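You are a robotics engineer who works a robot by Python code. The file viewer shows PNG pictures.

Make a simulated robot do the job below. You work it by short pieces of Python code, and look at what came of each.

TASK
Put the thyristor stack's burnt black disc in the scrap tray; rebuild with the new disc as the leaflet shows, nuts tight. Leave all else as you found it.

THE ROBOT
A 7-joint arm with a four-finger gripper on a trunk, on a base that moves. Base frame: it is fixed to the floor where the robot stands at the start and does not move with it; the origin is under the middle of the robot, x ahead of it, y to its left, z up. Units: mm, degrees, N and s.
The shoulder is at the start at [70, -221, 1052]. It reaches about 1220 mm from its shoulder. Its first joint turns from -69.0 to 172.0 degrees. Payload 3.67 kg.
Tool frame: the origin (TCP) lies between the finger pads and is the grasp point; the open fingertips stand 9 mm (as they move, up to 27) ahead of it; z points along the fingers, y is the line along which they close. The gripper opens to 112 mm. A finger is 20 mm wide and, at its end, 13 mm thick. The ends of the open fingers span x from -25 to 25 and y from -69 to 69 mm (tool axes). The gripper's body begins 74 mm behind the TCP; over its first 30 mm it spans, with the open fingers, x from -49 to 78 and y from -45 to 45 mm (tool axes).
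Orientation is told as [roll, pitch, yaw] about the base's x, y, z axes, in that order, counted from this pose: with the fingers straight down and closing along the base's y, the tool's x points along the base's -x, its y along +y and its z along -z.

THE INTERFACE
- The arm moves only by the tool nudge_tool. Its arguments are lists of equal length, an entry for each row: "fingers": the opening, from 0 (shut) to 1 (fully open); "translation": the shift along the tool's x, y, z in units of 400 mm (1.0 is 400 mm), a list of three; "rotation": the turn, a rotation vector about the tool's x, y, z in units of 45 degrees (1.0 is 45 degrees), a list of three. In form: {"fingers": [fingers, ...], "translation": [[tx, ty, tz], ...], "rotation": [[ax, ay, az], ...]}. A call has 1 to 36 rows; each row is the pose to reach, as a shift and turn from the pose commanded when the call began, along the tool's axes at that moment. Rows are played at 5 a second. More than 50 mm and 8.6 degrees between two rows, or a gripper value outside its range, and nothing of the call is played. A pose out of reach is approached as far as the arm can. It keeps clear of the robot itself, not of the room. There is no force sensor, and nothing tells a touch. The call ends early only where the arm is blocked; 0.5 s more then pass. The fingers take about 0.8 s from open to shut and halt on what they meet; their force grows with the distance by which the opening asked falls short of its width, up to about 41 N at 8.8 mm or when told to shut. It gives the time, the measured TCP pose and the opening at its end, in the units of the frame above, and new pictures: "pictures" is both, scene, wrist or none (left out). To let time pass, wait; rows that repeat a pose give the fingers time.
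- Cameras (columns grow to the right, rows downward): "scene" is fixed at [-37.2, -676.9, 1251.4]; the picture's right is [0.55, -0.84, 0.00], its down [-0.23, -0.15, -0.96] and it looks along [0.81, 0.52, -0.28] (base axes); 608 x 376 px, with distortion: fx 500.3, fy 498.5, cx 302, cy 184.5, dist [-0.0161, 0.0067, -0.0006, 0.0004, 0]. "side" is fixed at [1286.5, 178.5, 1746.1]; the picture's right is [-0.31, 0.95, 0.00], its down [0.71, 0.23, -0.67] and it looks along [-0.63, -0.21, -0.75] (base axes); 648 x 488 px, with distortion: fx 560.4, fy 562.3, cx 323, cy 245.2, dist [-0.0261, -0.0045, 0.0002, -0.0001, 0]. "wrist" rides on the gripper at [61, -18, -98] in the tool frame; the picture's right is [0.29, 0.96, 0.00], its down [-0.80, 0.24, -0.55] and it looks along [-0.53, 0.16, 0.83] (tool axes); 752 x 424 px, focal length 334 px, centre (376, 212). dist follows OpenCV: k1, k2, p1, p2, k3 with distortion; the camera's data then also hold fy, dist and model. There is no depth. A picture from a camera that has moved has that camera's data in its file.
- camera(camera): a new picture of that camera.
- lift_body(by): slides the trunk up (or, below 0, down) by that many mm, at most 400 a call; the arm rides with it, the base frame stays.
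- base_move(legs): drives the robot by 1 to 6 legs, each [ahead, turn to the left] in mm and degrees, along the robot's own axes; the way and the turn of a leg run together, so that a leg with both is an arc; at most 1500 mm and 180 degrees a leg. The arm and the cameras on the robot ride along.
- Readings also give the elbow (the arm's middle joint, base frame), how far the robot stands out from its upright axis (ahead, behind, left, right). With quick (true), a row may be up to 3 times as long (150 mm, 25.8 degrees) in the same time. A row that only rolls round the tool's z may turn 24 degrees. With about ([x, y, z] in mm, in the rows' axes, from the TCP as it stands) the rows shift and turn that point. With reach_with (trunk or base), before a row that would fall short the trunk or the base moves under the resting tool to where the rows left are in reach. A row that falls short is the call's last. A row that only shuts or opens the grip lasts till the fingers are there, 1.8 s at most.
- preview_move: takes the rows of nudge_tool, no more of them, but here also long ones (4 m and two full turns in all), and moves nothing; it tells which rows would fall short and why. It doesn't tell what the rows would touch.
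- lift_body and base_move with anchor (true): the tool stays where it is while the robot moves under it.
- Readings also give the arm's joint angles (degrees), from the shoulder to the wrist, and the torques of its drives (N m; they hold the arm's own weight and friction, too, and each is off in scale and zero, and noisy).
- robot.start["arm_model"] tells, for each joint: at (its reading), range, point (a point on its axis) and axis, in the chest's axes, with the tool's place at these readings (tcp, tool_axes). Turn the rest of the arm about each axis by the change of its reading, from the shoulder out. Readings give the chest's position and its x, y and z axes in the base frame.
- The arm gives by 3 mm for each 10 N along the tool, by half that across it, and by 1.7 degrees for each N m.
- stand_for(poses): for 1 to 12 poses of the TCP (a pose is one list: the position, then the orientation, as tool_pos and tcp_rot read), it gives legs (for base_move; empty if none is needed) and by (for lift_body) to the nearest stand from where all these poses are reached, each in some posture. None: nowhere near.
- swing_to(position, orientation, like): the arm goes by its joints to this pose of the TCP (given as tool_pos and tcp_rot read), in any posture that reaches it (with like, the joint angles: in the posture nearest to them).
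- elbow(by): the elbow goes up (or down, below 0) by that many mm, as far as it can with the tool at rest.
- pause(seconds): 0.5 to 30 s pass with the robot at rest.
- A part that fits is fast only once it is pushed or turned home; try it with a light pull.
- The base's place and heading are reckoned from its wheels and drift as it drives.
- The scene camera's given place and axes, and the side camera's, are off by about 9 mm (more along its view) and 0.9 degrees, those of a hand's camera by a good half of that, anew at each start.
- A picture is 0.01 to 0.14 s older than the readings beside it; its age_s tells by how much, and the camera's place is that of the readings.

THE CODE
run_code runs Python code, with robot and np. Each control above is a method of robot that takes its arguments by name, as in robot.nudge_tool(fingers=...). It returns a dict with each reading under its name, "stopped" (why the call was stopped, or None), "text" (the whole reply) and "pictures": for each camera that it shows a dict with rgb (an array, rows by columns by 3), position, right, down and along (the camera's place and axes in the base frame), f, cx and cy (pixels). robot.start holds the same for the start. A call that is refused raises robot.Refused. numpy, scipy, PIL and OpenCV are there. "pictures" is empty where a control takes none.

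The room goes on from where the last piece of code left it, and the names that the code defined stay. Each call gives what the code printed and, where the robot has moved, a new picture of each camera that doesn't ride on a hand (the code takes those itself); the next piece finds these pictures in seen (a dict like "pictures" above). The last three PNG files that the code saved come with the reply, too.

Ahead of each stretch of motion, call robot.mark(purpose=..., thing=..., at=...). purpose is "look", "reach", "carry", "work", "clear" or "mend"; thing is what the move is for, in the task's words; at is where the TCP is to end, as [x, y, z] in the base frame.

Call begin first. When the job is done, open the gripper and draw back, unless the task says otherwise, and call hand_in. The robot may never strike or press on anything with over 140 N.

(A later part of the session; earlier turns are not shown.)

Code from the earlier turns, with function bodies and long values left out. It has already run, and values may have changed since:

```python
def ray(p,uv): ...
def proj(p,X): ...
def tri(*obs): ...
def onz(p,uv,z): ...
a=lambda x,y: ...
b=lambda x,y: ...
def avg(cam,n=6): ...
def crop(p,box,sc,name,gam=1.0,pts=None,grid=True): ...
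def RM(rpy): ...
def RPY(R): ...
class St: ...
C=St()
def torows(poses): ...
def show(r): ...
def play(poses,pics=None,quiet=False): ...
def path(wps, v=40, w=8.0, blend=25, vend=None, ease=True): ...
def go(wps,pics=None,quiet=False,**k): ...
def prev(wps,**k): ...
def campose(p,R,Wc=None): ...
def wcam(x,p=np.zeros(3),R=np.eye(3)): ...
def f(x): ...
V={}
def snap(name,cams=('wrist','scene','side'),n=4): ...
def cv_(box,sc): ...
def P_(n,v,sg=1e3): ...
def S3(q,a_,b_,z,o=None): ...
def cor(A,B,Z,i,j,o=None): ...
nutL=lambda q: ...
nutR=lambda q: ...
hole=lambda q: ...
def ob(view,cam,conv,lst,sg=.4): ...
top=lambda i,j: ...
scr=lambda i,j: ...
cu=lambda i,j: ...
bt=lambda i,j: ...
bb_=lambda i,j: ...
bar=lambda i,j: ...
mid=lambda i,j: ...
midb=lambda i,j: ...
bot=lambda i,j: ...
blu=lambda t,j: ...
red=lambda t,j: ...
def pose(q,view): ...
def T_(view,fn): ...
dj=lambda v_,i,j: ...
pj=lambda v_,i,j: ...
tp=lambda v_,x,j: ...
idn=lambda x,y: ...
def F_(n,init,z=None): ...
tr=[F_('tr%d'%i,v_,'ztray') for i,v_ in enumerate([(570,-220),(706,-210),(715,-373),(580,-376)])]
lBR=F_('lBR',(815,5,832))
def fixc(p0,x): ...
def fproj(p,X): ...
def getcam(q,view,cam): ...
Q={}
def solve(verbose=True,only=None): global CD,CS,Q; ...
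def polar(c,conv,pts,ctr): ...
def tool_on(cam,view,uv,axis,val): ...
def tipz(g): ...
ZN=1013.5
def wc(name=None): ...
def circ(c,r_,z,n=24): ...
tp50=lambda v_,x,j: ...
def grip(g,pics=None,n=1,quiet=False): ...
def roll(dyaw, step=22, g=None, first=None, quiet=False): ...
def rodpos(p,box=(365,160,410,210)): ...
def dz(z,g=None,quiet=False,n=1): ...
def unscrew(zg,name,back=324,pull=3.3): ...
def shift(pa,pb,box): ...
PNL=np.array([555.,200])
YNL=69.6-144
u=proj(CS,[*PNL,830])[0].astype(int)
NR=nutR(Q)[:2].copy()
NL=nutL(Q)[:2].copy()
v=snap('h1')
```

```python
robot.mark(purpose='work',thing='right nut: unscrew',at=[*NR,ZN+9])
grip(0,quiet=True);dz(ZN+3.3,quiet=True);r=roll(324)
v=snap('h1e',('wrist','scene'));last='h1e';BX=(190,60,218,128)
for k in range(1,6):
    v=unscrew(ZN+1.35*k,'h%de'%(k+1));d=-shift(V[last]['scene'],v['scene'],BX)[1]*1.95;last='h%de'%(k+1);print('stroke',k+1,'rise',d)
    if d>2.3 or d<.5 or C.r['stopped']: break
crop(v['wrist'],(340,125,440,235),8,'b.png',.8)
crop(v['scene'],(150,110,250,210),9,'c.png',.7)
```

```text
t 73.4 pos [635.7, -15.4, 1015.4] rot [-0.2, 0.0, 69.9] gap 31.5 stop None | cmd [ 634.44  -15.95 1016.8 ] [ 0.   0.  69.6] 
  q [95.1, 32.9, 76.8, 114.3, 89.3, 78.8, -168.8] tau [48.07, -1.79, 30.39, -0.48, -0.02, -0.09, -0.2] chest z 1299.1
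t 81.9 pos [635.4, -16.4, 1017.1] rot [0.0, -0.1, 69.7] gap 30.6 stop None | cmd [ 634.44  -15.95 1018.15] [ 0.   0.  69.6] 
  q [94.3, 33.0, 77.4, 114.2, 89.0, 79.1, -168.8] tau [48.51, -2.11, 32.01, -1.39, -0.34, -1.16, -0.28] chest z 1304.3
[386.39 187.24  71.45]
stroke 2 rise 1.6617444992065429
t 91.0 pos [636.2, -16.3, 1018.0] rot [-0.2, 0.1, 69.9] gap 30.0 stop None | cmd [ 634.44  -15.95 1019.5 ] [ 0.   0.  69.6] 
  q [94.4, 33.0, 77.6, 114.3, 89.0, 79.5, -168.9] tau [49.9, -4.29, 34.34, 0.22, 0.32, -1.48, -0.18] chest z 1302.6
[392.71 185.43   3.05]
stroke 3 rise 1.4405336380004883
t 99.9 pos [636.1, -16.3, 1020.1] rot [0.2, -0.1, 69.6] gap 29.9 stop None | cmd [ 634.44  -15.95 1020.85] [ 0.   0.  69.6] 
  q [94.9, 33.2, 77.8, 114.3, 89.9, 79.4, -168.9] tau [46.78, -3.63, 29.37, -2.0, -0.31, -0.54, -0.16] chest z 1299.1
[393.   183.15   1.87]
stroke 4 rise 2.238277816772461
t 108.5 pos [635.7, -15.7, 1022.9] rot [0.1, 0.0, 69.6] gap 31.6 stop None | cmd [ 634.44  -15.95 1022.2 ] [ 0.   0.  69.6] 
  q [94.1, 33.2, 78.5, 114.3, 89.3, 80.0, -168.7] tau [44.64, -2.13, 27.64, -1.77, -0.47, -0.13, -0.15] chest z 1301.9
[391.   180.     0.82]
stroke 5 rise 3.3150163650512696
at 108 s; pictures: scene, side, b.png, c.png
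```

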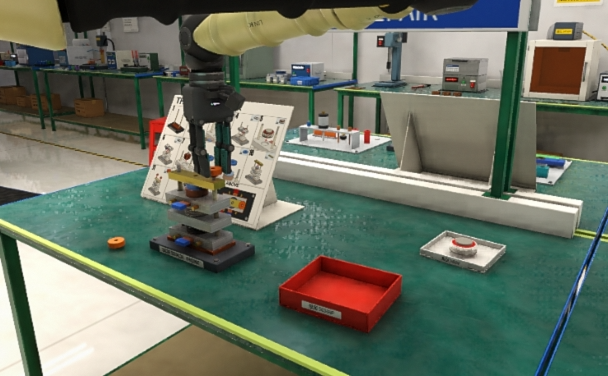

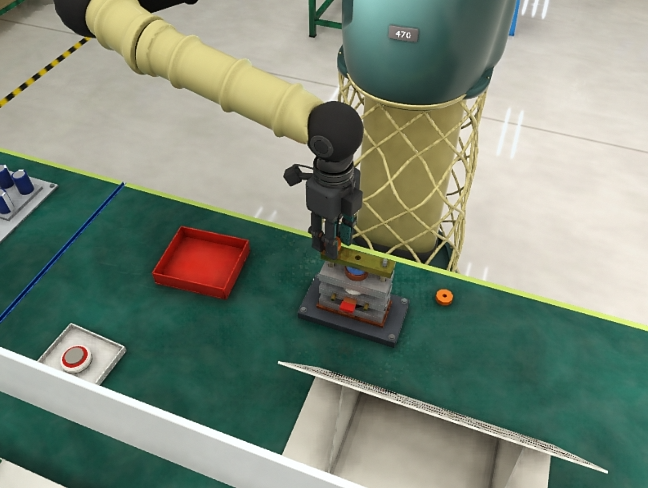

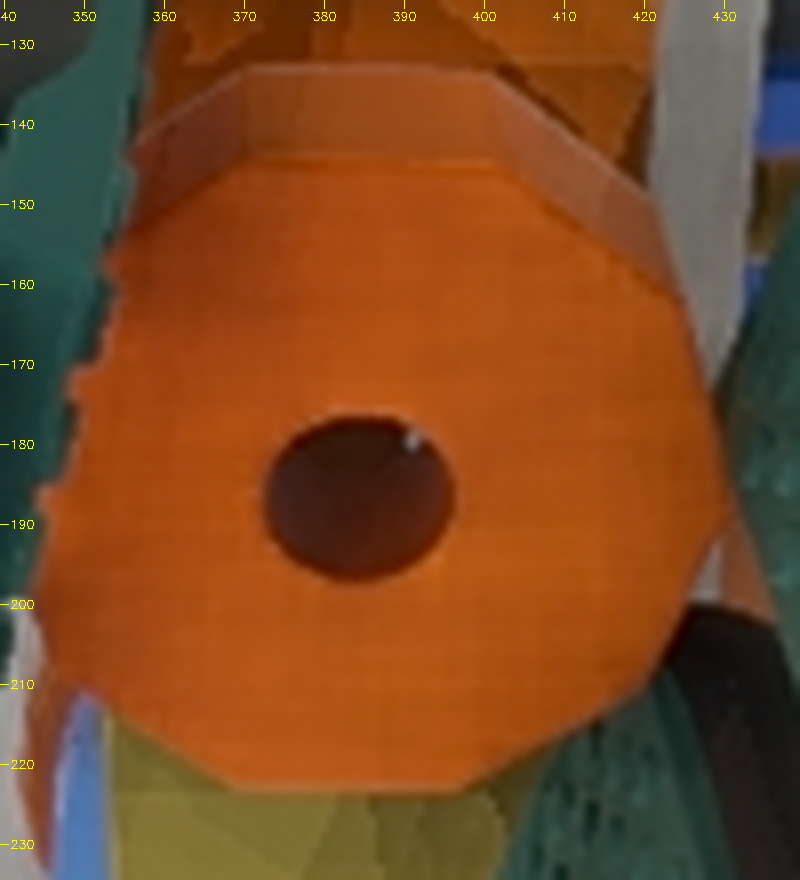

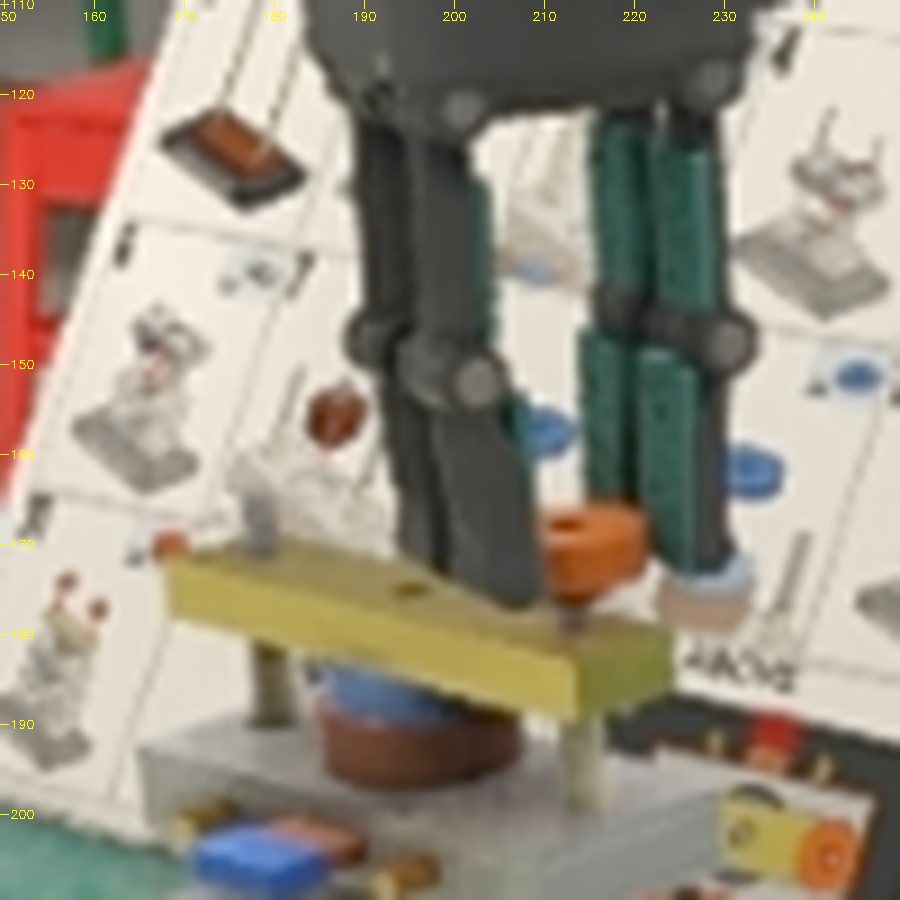

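```python
PNR=np.array([590.,-145]);YNR=69.6-72
robot.mark(purpose='carry',thing='right nut',at=[*PNR,851.8])
r=go([([*NR,1036],[0,0,69.6],0),([*NR+[-4,-12],1050],[0,0,64],0),([595,-135,1025],[0,0,25],0),([*PNR,875],[0,0,YNR],0),([*PNR,851.8],[0,0,YNR],0)],blend=30)
v=snap('pnr',('wrist',))
robot.mark(purpose='clear',thing='right nut',at=[*PNR,851.8])
r=grip(50)
v=snap('pnr3',('wrist',));print(shift(V['pnr']['wrist'],v['wrist'],(368,170,402,204)))
crop(v['wrist'],(220,60,560,330),3,'a.png',.8)
S0=Q['S'][:2].copy();YS=Q['S'][2]-90
robot.mark(purpose='reach',thing='clamp bar',at=[*S0,1040])
r=go([([*PNR,900],[0,0,YNR-4],52),([600,-125,1055],[0,0,-50],70),([*S0,1058],[0,0,YS],70),([*S0,1040],[0,0,YS],70)],blend=35)
v=snap('b0')
crop(v['wrist'],(200,0,560,330),4,'b.png',.8)
```

```text
t 111.5 pos [592.1, -145.1, 853.5] rot [0.0, 0.0, -2.2] gap 30.8 stop None | cmd [ 590.  -145.   851.8] [ 0.   0.  -2.4] 
  q [82.9, 46.1, 70.1, 118.6, 73.0, 70.8, -101.6] tau [38.98, 0.25, 24.35, 4.08, -0.47, -0.29, -0.21] chest z 1301.5
t 112.0 pos [592.4, -145.5, 853.2] rot [0.1, 0.0, -2.2] gap 49.5 stop None | cmd [ 590.  -145.   851.8] [ 0.   0.  -2.4] 
  q [82.9, 46.2, 70.1, 118.6, 73.0, 70.7, -101.7] tau [39.41, -0.02, 25.04, 3.97, -0.43, -0.19, -0.26] chest z 1301.5
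[0.95 0.26]
t 115.4 pos [637.2, 32.3, 1040.7] rot [0.1, -0.2, -92.6] gap 70.1 stop None | cmd [ 636.73   34.09 1040.  ] [  0.     0.   -92.56] 
  q [92.7, 28.1, 82.2, 111.6, 89.8, 83.3, -4.1] tau [47.62, -1.7, 28.63, -1.97, -0.53, -0.34, -0.42] chest z 1301.8
at 115 s; pictures: scene, side, a.png, b.png
```

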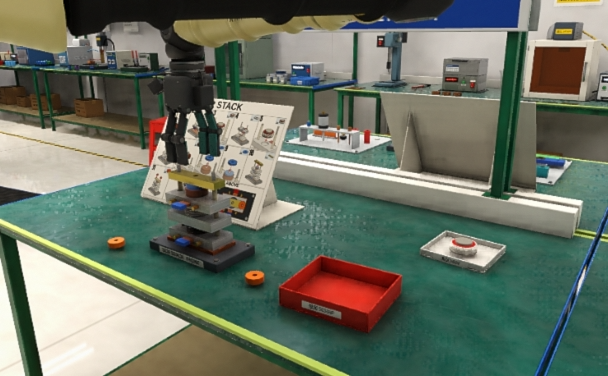

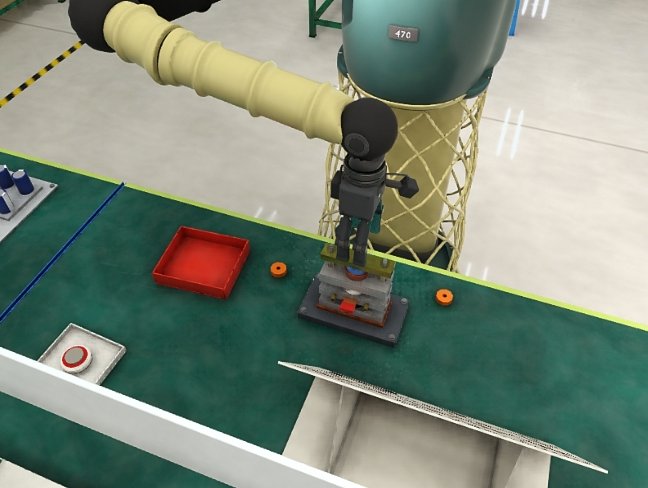

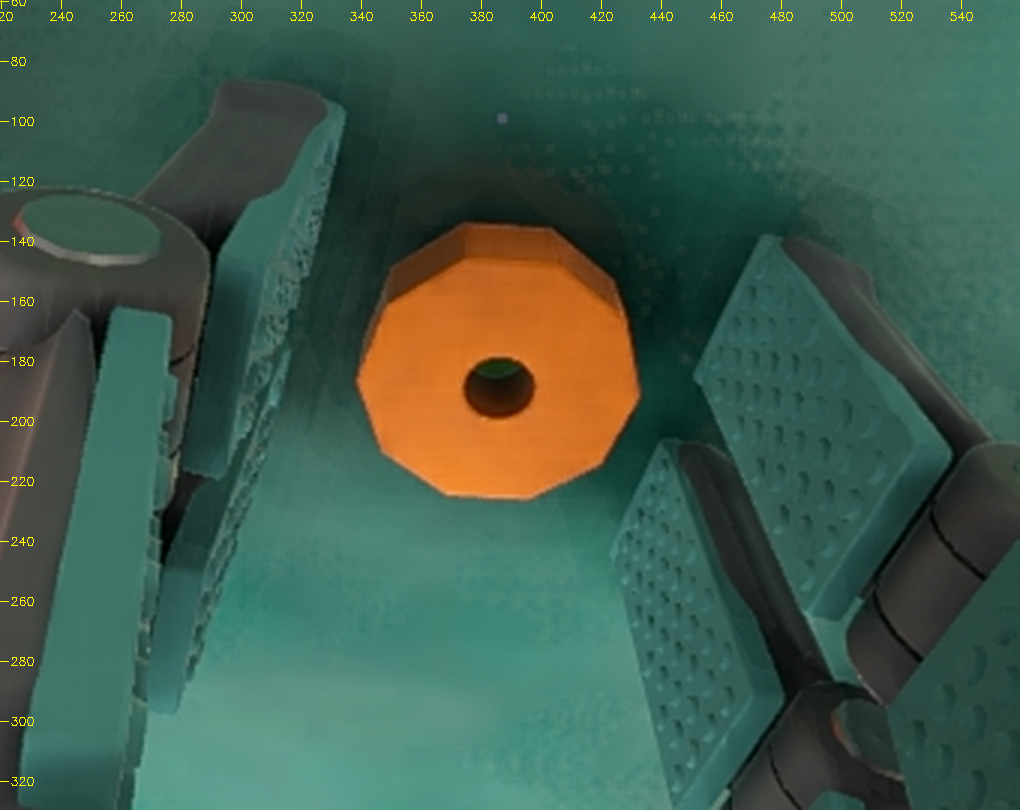

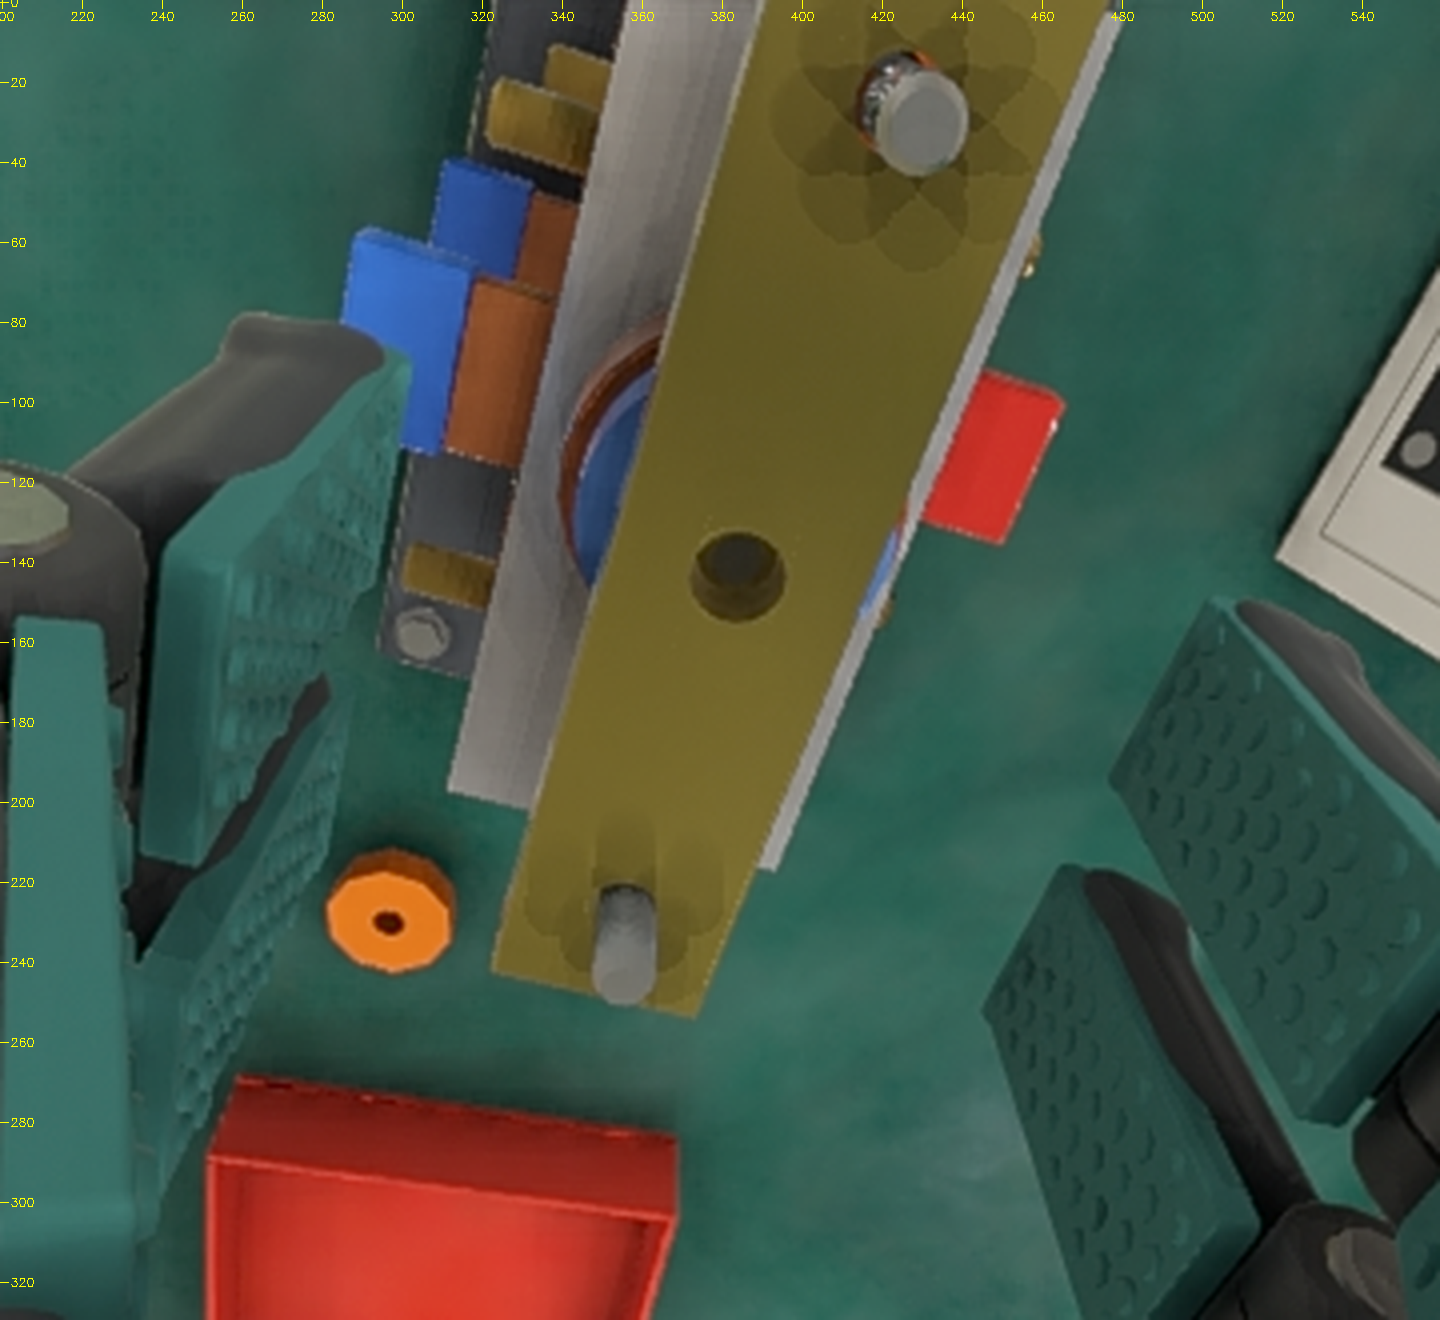

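```python
c=wc('b0');cv=cv_((200,0),4)
def loc(X):
    t=np.radians(Q['S'][2]);d=np.array(X[:2])-Q['S'][:2];return np.array([d[0]*np.cos(t)+d[1]*np.sin(t),-d[0]*np.sin(t)+d[1]*np.cos(t)])
def S_(a_,b_,z): return S3(Q,a_,b_,z)
print('rodL',loc(onz(c,cv(921,122),999.3)),'rodR',loc(onz(c,cv(624,980),999.3)),'hole',loc(onz(c,cv(738,577),983.8)),'holeL',loc(onz(c,cv(905,103),983.8)))
print('bar',[loc(onz(c,cv(*x),983.8)) for x in[(492,970),(697,1018)]])
print('sink',[loc(onz(c,cv(*x),943.3)) for x in[(447,790),(775,871)]],'screw',loc(onz(c,cv(421,634),842.6)))
print('edges',[loc(onz(c,cv(*x),983.8)) for x in[(765,5),(1105,5)]],[loc(onz(c,cv(*x),943.3)) for x in[(628,5),(1125,10)]])
print('rod dia',np.linalg.norm(onz(c,cv(874,122),999)-onz(c,cv(968,122),999)))
print('nutR',onz(c,cv(389,922),837.6))
crop(V['b0']['wrist'],(395,0,465,60),14,'a.png',.8)
```

```text
rodL [ 0.36 51.31] rodR [  0.26 -47.35] hole [0.16 1.58] holeL [ 0.96 51.66]
bar [array([-15.13, -63.3 ]), array([ 14.7 , -63.68])]
sink [array([-27.87, -62.26]), array([ 28.22, -62.35])] screw [-44.82 -86.9 ]
edges [array([-14.27,  55.3 ]), array([15.68, 64.34])] [array([-27.56,  50.17]), array([28.65, 66.62])]
rod dia 8.074174445537725
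nutR [ 590.29 -140.22  837.6 ]
at 115 s; pictures: a.png
```

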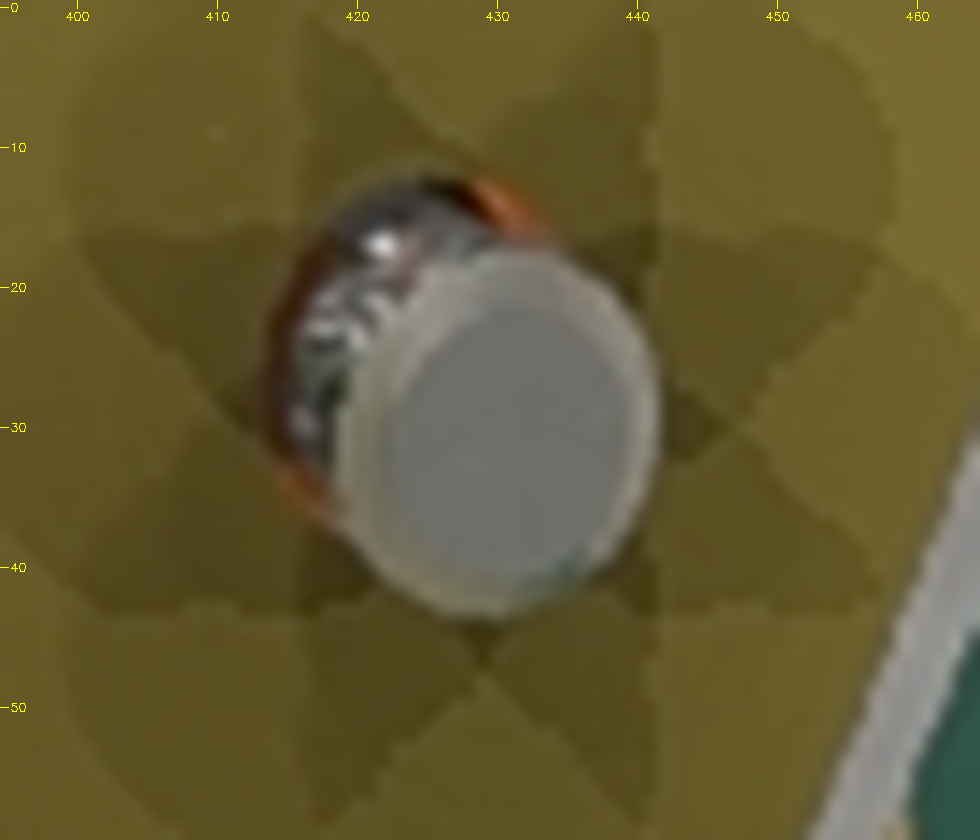

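```python
P_('zrod',999.3);P_('zbar2',983.8);P_('z3r',943.3);P_('ob2',[0,0,0],[.6,.6,.5]);P_('o3r',[0,0,0],[.6,.6,.5])
rodL=lambda q:S3(q,0,q['rb'],q['zrod']);rodR=lambda q:S3(q,0,-q['rb'],q['zrod'])
topr=lambda i,j:cor('sa','sb','z3r',i,j,'o3r')
ob('b0','wrist',idn,[(rodL,(430.9,30.9)),(lBR,(518.7,138.5))])
ob('b0','wrist',cv_((200,0),4),[(scr(-1,-1),(421,634)),(lambda q:S3(q,0,0,q['zbar2'],'ob2'),(738,577)),(cor('ra','rl','zbar2',-1,-1,'ob2'),(492,970)),(cor('ra','rl','zbar2',1,-1,'ob2'),(697,1018)),(topr(-1,-1),(447,790)),(topr(1,-1),(775,871)),(tr[0],(207,1157)),(tr[1],(677,1217)),(lambda q:np.r_[q['tr0'],q['zt']],(237,1075)),(lambda q:np.r_[q['tr1'],q['zt']],(677,1137))])
ob('b0','wrist',cv_((200,0),4),[(rodR,(624,984))],.7)
ob('h1','wrist',cv_((220,60),4),[(nutR,(661,529)),(rodR,(662,533)),(scr(-1,-1),(959,69)),(cu(-1,-1),(828,140)),(topr(1,-1),(519,70)),(topr(-1,-1),(892,338)),(lambda q:np.r_[q['pnl'],q['zt']+q['znut']-q['zbar']],(459,928))])
ob('g1','wrist',cv_((220,60),4),[(rodL,(666,528))])
P_('pnl',PNL,1.)
for k in('b0','h1','g1','n1','n2'): P_('e_'+k,np.zeros(6),[.7,.7,.5,.13,.13,.1])
solve(only=['cw','fw','S','rb','zrod','znut','zbar','zbar2','z3r','zt','ob2','o3r','e_b0','e_h1','e_g1','e_n1','e_n2'])
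S0=Q['S'][:2].copy();YS=Q['S'][2]-90
robot.mark(purpose='reach',thing='clamp bar',at=[*S0,1000.3])
r=go([([*S0,1000.3],[0,0,YS],52)])
v=snap('b1')
crop(v['wrist'],(200,0,560,330),3,'b.png',.8)
crop(v['scene'],(150,120,250,220),9,'c.png',.7)
```

```text
rms 0.8085507918373703 prior 32.02358669719383 it 1
  outlier ('n2', 'wrist') [444.7  75.1] [-0.04  1.52]
  outlier (None, 'side') [228 289] [-4.21  0.32]
cw [-3.75 -4.08  9.49 -0.64 -0.17 -0.1 ] +- [0.28 0.22 1.13 0.07 0.08 0.08]
fw 1.001 +- 0.0 ; S [636.95  34.29  -2.66] +- [0.31 0.32 0.1 ]
rb 49.968 +- 0.18 ; zrod 998.802 +- 1.13 ; znut 998.4 +- 1.1 ; zbar 982.464 +- 1.12 ; zbar2 982.985 +- 1.28 ; z3r 942.965 +- 1.19 ; zt 821.533 +- 1.36 ; ob2 [-0.33  0.02 -0.15] +- [0.22 0.36 0.2 ]
o3r [-0.02 -0.07 -0.  ] +- [0.26 0.2  0.21]
e_b0 [-0.47 -0.78  0.12 -0.23  0.01  0.01] +- [0.35 0.36 0.39 0.09 0.09 0.07]
e_h1 [-0.01  0.06  0.19 -0.1  -0.1   0.03] +- [0.36 0.47 0.41 0.09 0.09 0.09]
e_g1 [-0.07  0.42  0.01  0.02  0.03 -0.07] +- [0.34 0.35 0.38 0.12 0.11 0.09]
e_n1 [0.35 0.42 0.39 0.04 0.07 0.1 ] +- [0.35 0.35 0.3  0.08 0.08 0.06]
e_n2 [ 0.01 -0.21 -0.23  0.02 -0.03 -0.07] +- [0.35 0.34 0.3  0.08 0.08 0.07]
t 116.5 pos [636.3, 35.4, 1002.7] rot [0.0, -0.1, -92.5] gap 52.3 stop None | cmd [ 636.95   34.29 1000.3 ] [  0.     0.   -92.66] 
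  q [90.7, 27.5, 80.0, 110.9, 87.1, 80.9, -3.9] tau [46.29, -1.56, 26.69, -0.76, -0.63, -0.28, -0.15] chest z 1301.8
at 116 s; pictures: scene, side, b.png, c.png
```

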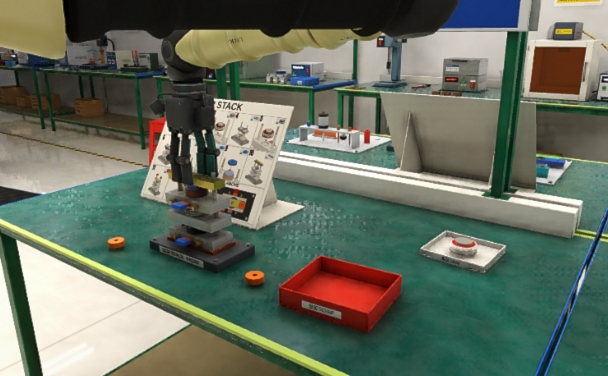

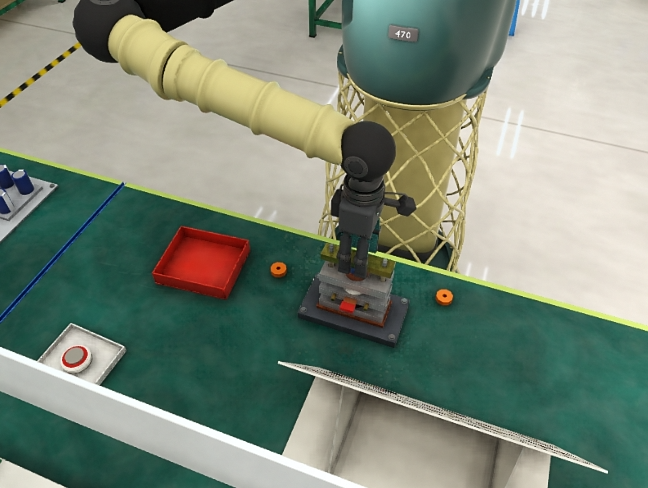

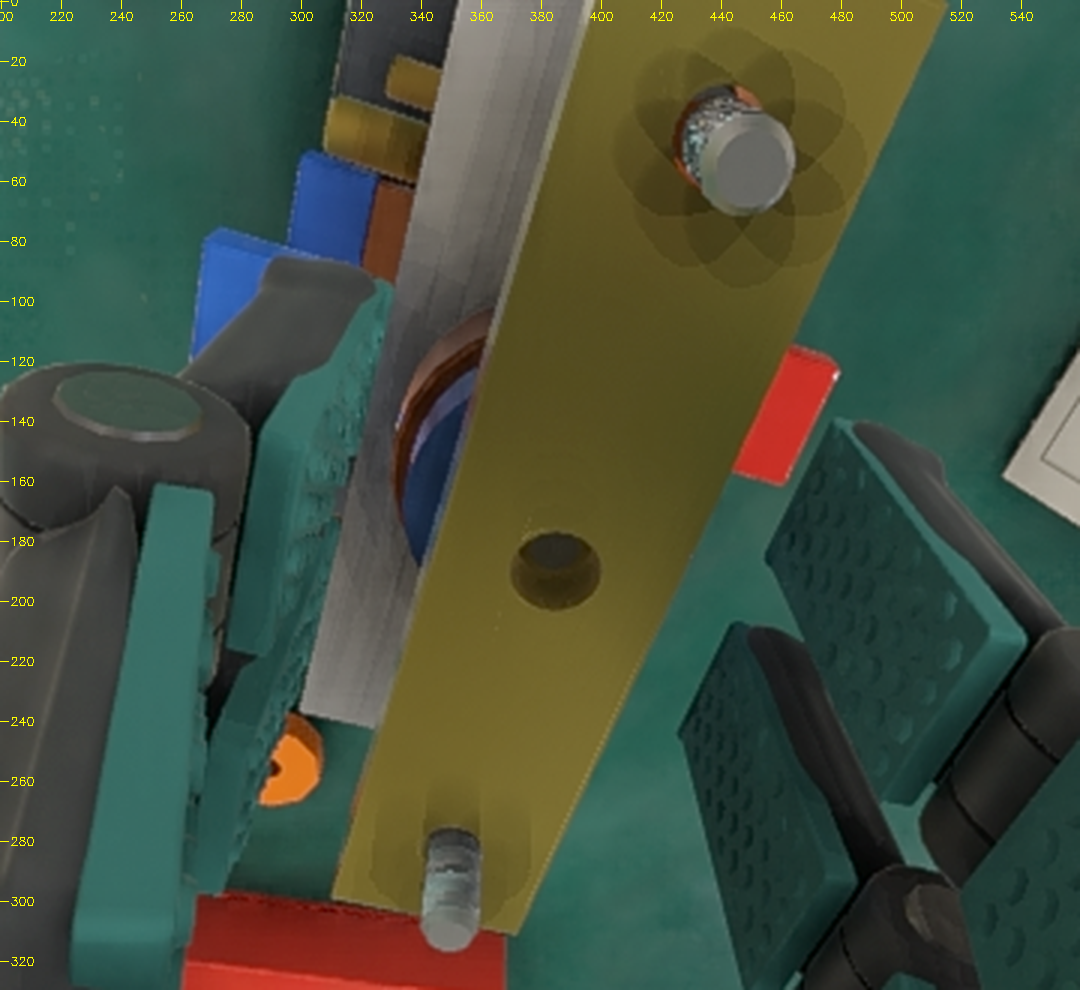

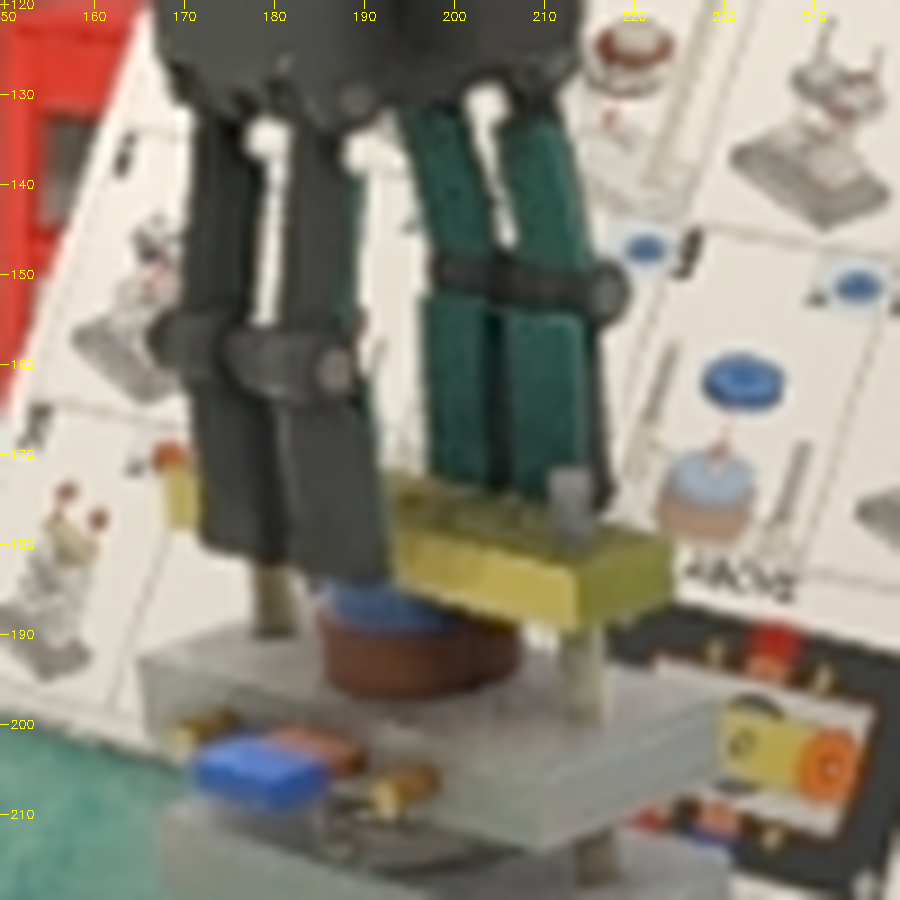

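```python
robot.mark(purpose='carry',thing='clamp bar',at=[865,-135,850.3])
r=grip(0);v=snap('b2',('wrist',))
r=go([([*S0,1033],[0,0,YS],0)],v=15)
v=snap('b3')
crop(V['b2']['wrist'],(200,0,560,330),3,'a.png',.8)
crop(v['wrist'],(200,0,560,330),3,'b.png',.8)
crop(v['scene'],(150,120,250,220),9,'c.png',.7)
```

```text
t 117.4 pos [638.3, 35.2, 1001.5] rot [0.0, -0.1, -92.6] gap 29.9 stop None | cmd [ 636.95   34.29 1000.3 ] [  0.     0.   -92.66] 
  q [90.7, 27.6, 80.0, 110.8, 87.2, 80.9, -4.0] tau [47.8, -1.4, 29.36, -1.28, -0.63, 0.02, -0.18] chest z 1301.8
t 119.6 pos [638.1, 34.8, 1035.0] rot [0.1, -0.1, -92.5] gap 29.9 stop None | cmd [ 636.95   34.29 1033.  ] [  0.     0.   -92.66] 
  q [92.8, 27.9, 81.8, 111.4, 89.8, 82.8, -4.1] tau [47.77, -0.42, 30.51, -2.01, -0.51, -0.23, -0.14] chest z 1299.4
at 120 s; pictures: scene, side, a.png, b.png, c.png
```

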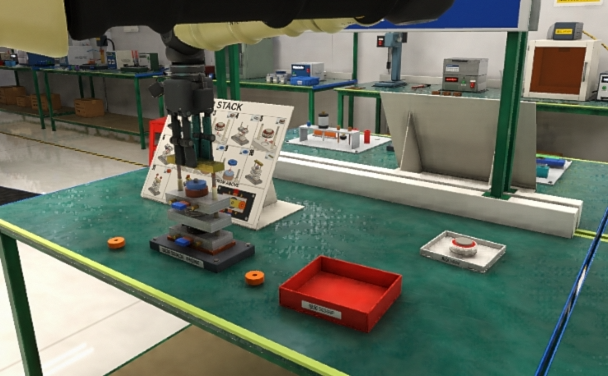

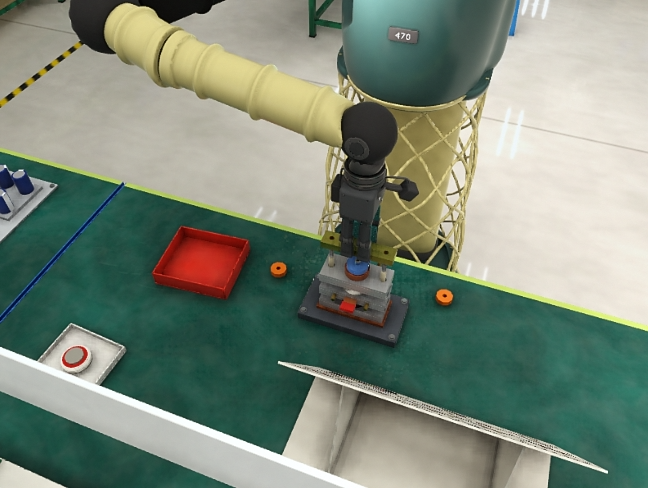

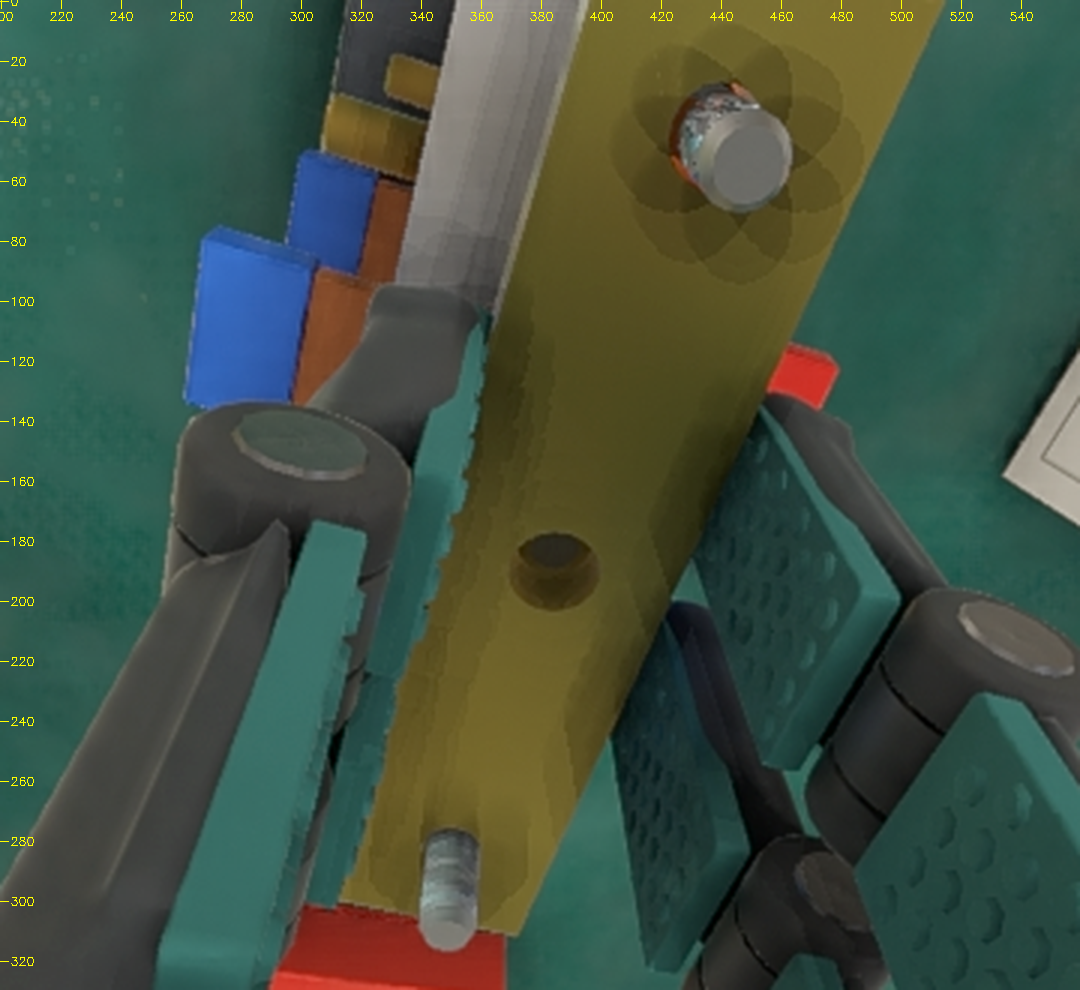

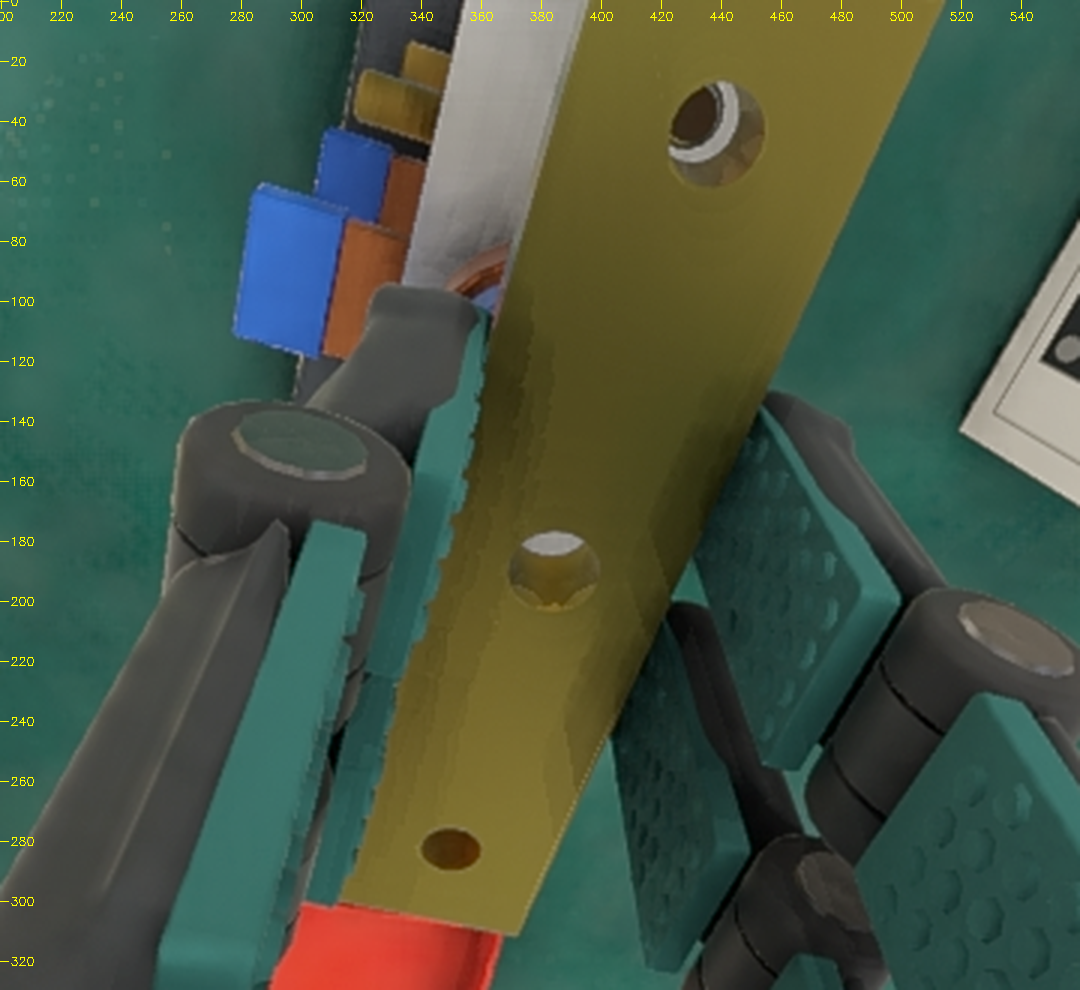

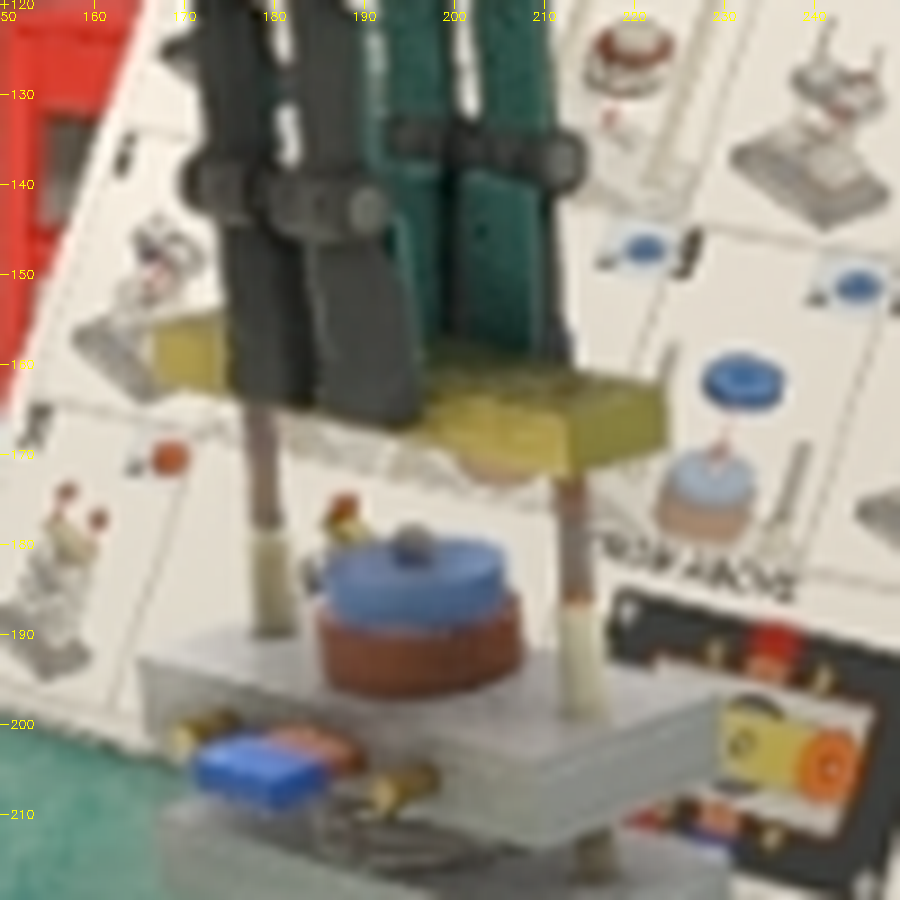

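```python
PB=np.array([865.,-135]);ZPB=850.0
r=go([([*S0,1045],[0,0,YS],0),([700,-40,1050],[0,0,YS],0),([*PB,960],[0,0,YS],0),([*PB,856],[0,0,YS],0)],blend=40)
r=dz(ZPB,n=2)
v=snap('pb',('wrist',))
robot.mark(purpose='clear',thing='clamp bar',at=[*PB,ZPB])
r=grip(52)
v=snap('pb3',('wrist',));print(shift(V['pb']['wrist'],v['wrist'],(365,170,405,208)),shift(V['pb']['wrist'],v['wrist'],(415,20,460,68)))
crop(v['wrist'],(200,0,560,330),3,'a.png',.8)
T3=S_(-14,0,0)[:2]
robot.mark(purpose='reach',thing='top heat sink',at=[*T3,946])
r=go([([*PB,960],[0,0,YS],60),([700,-30,1050],[0,0,YS],104),([*T3,1045],[0,0,YS],104),([*T3,985],[0,0,YS],104)],blend=30)
v=snap('t0')
crop(v['wrist'],(200,0,560,330),4,'b.png',.8)
crop(v['scene'],(140,130,250,240),9,'c.png',.7)
```

```text
t 122.7 pos [865.8, -134.1, 858.6] rot [0.1, -0.1, -92.5] gap 29.9 stop None | cmd [ 865. -135.  856.] [  0.     0.   -92.66] 
  q [81.8, 29.8, 77.7, 76.6, 86.6, 72.6, -39.4] tau [57.35, -0.64, 28.88, -0.47, -0.49, -0.36, -0.26] chest z 1302.2
t 123.4 pos [866.2, -136.1, 852.3] rot [0.0, -0.2, -92.6] gap 29.9 stop None | cmd [ 865. -135.  850.] [  0.     0.   -92.66] 
  q [81.5, 29.6, 77.5, 76.1, 86.5, 72.3, -39.5] tau [57.7, 0.01, 28.28, -1.48, -0.47, -0.25, -0.25] chest z 1302.2
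t 123.9 pos [866.2, -133.6, 852.3] rot [0.3, 0.0, -92.7] gap 52.0 stop None | cmd [ 865. -135.  850.] [  0.     0.   -92.66] 
  q [81.4, 29.8, 77.5, 76.4, 86.2, 71.8, -39.3] tau [54.36, 0.52, 26.81, -0.31, -0.32, -0.27, -0.25] chest z 1302.2
[-0.04  0.91] [-0.61  1.8 ]
t 127.2 pos [624.6, 35.7, 986.7] rot [0.0, 0.2, -92.8] gap 104.2 stop None | cmd [622.97  34.94 985.  ] [  0.     0.   -92.66] 
  q [89.7, 27.7, 79.4, 112.4, 85.5, 80.1, -2.1] tau [44.78, -1.79, 27.71, -0.59, -0.55, -0.35, -0.14] chest z 1301.9
at 127 s; pictures: scene, side, a.png, b.png, c.png
```

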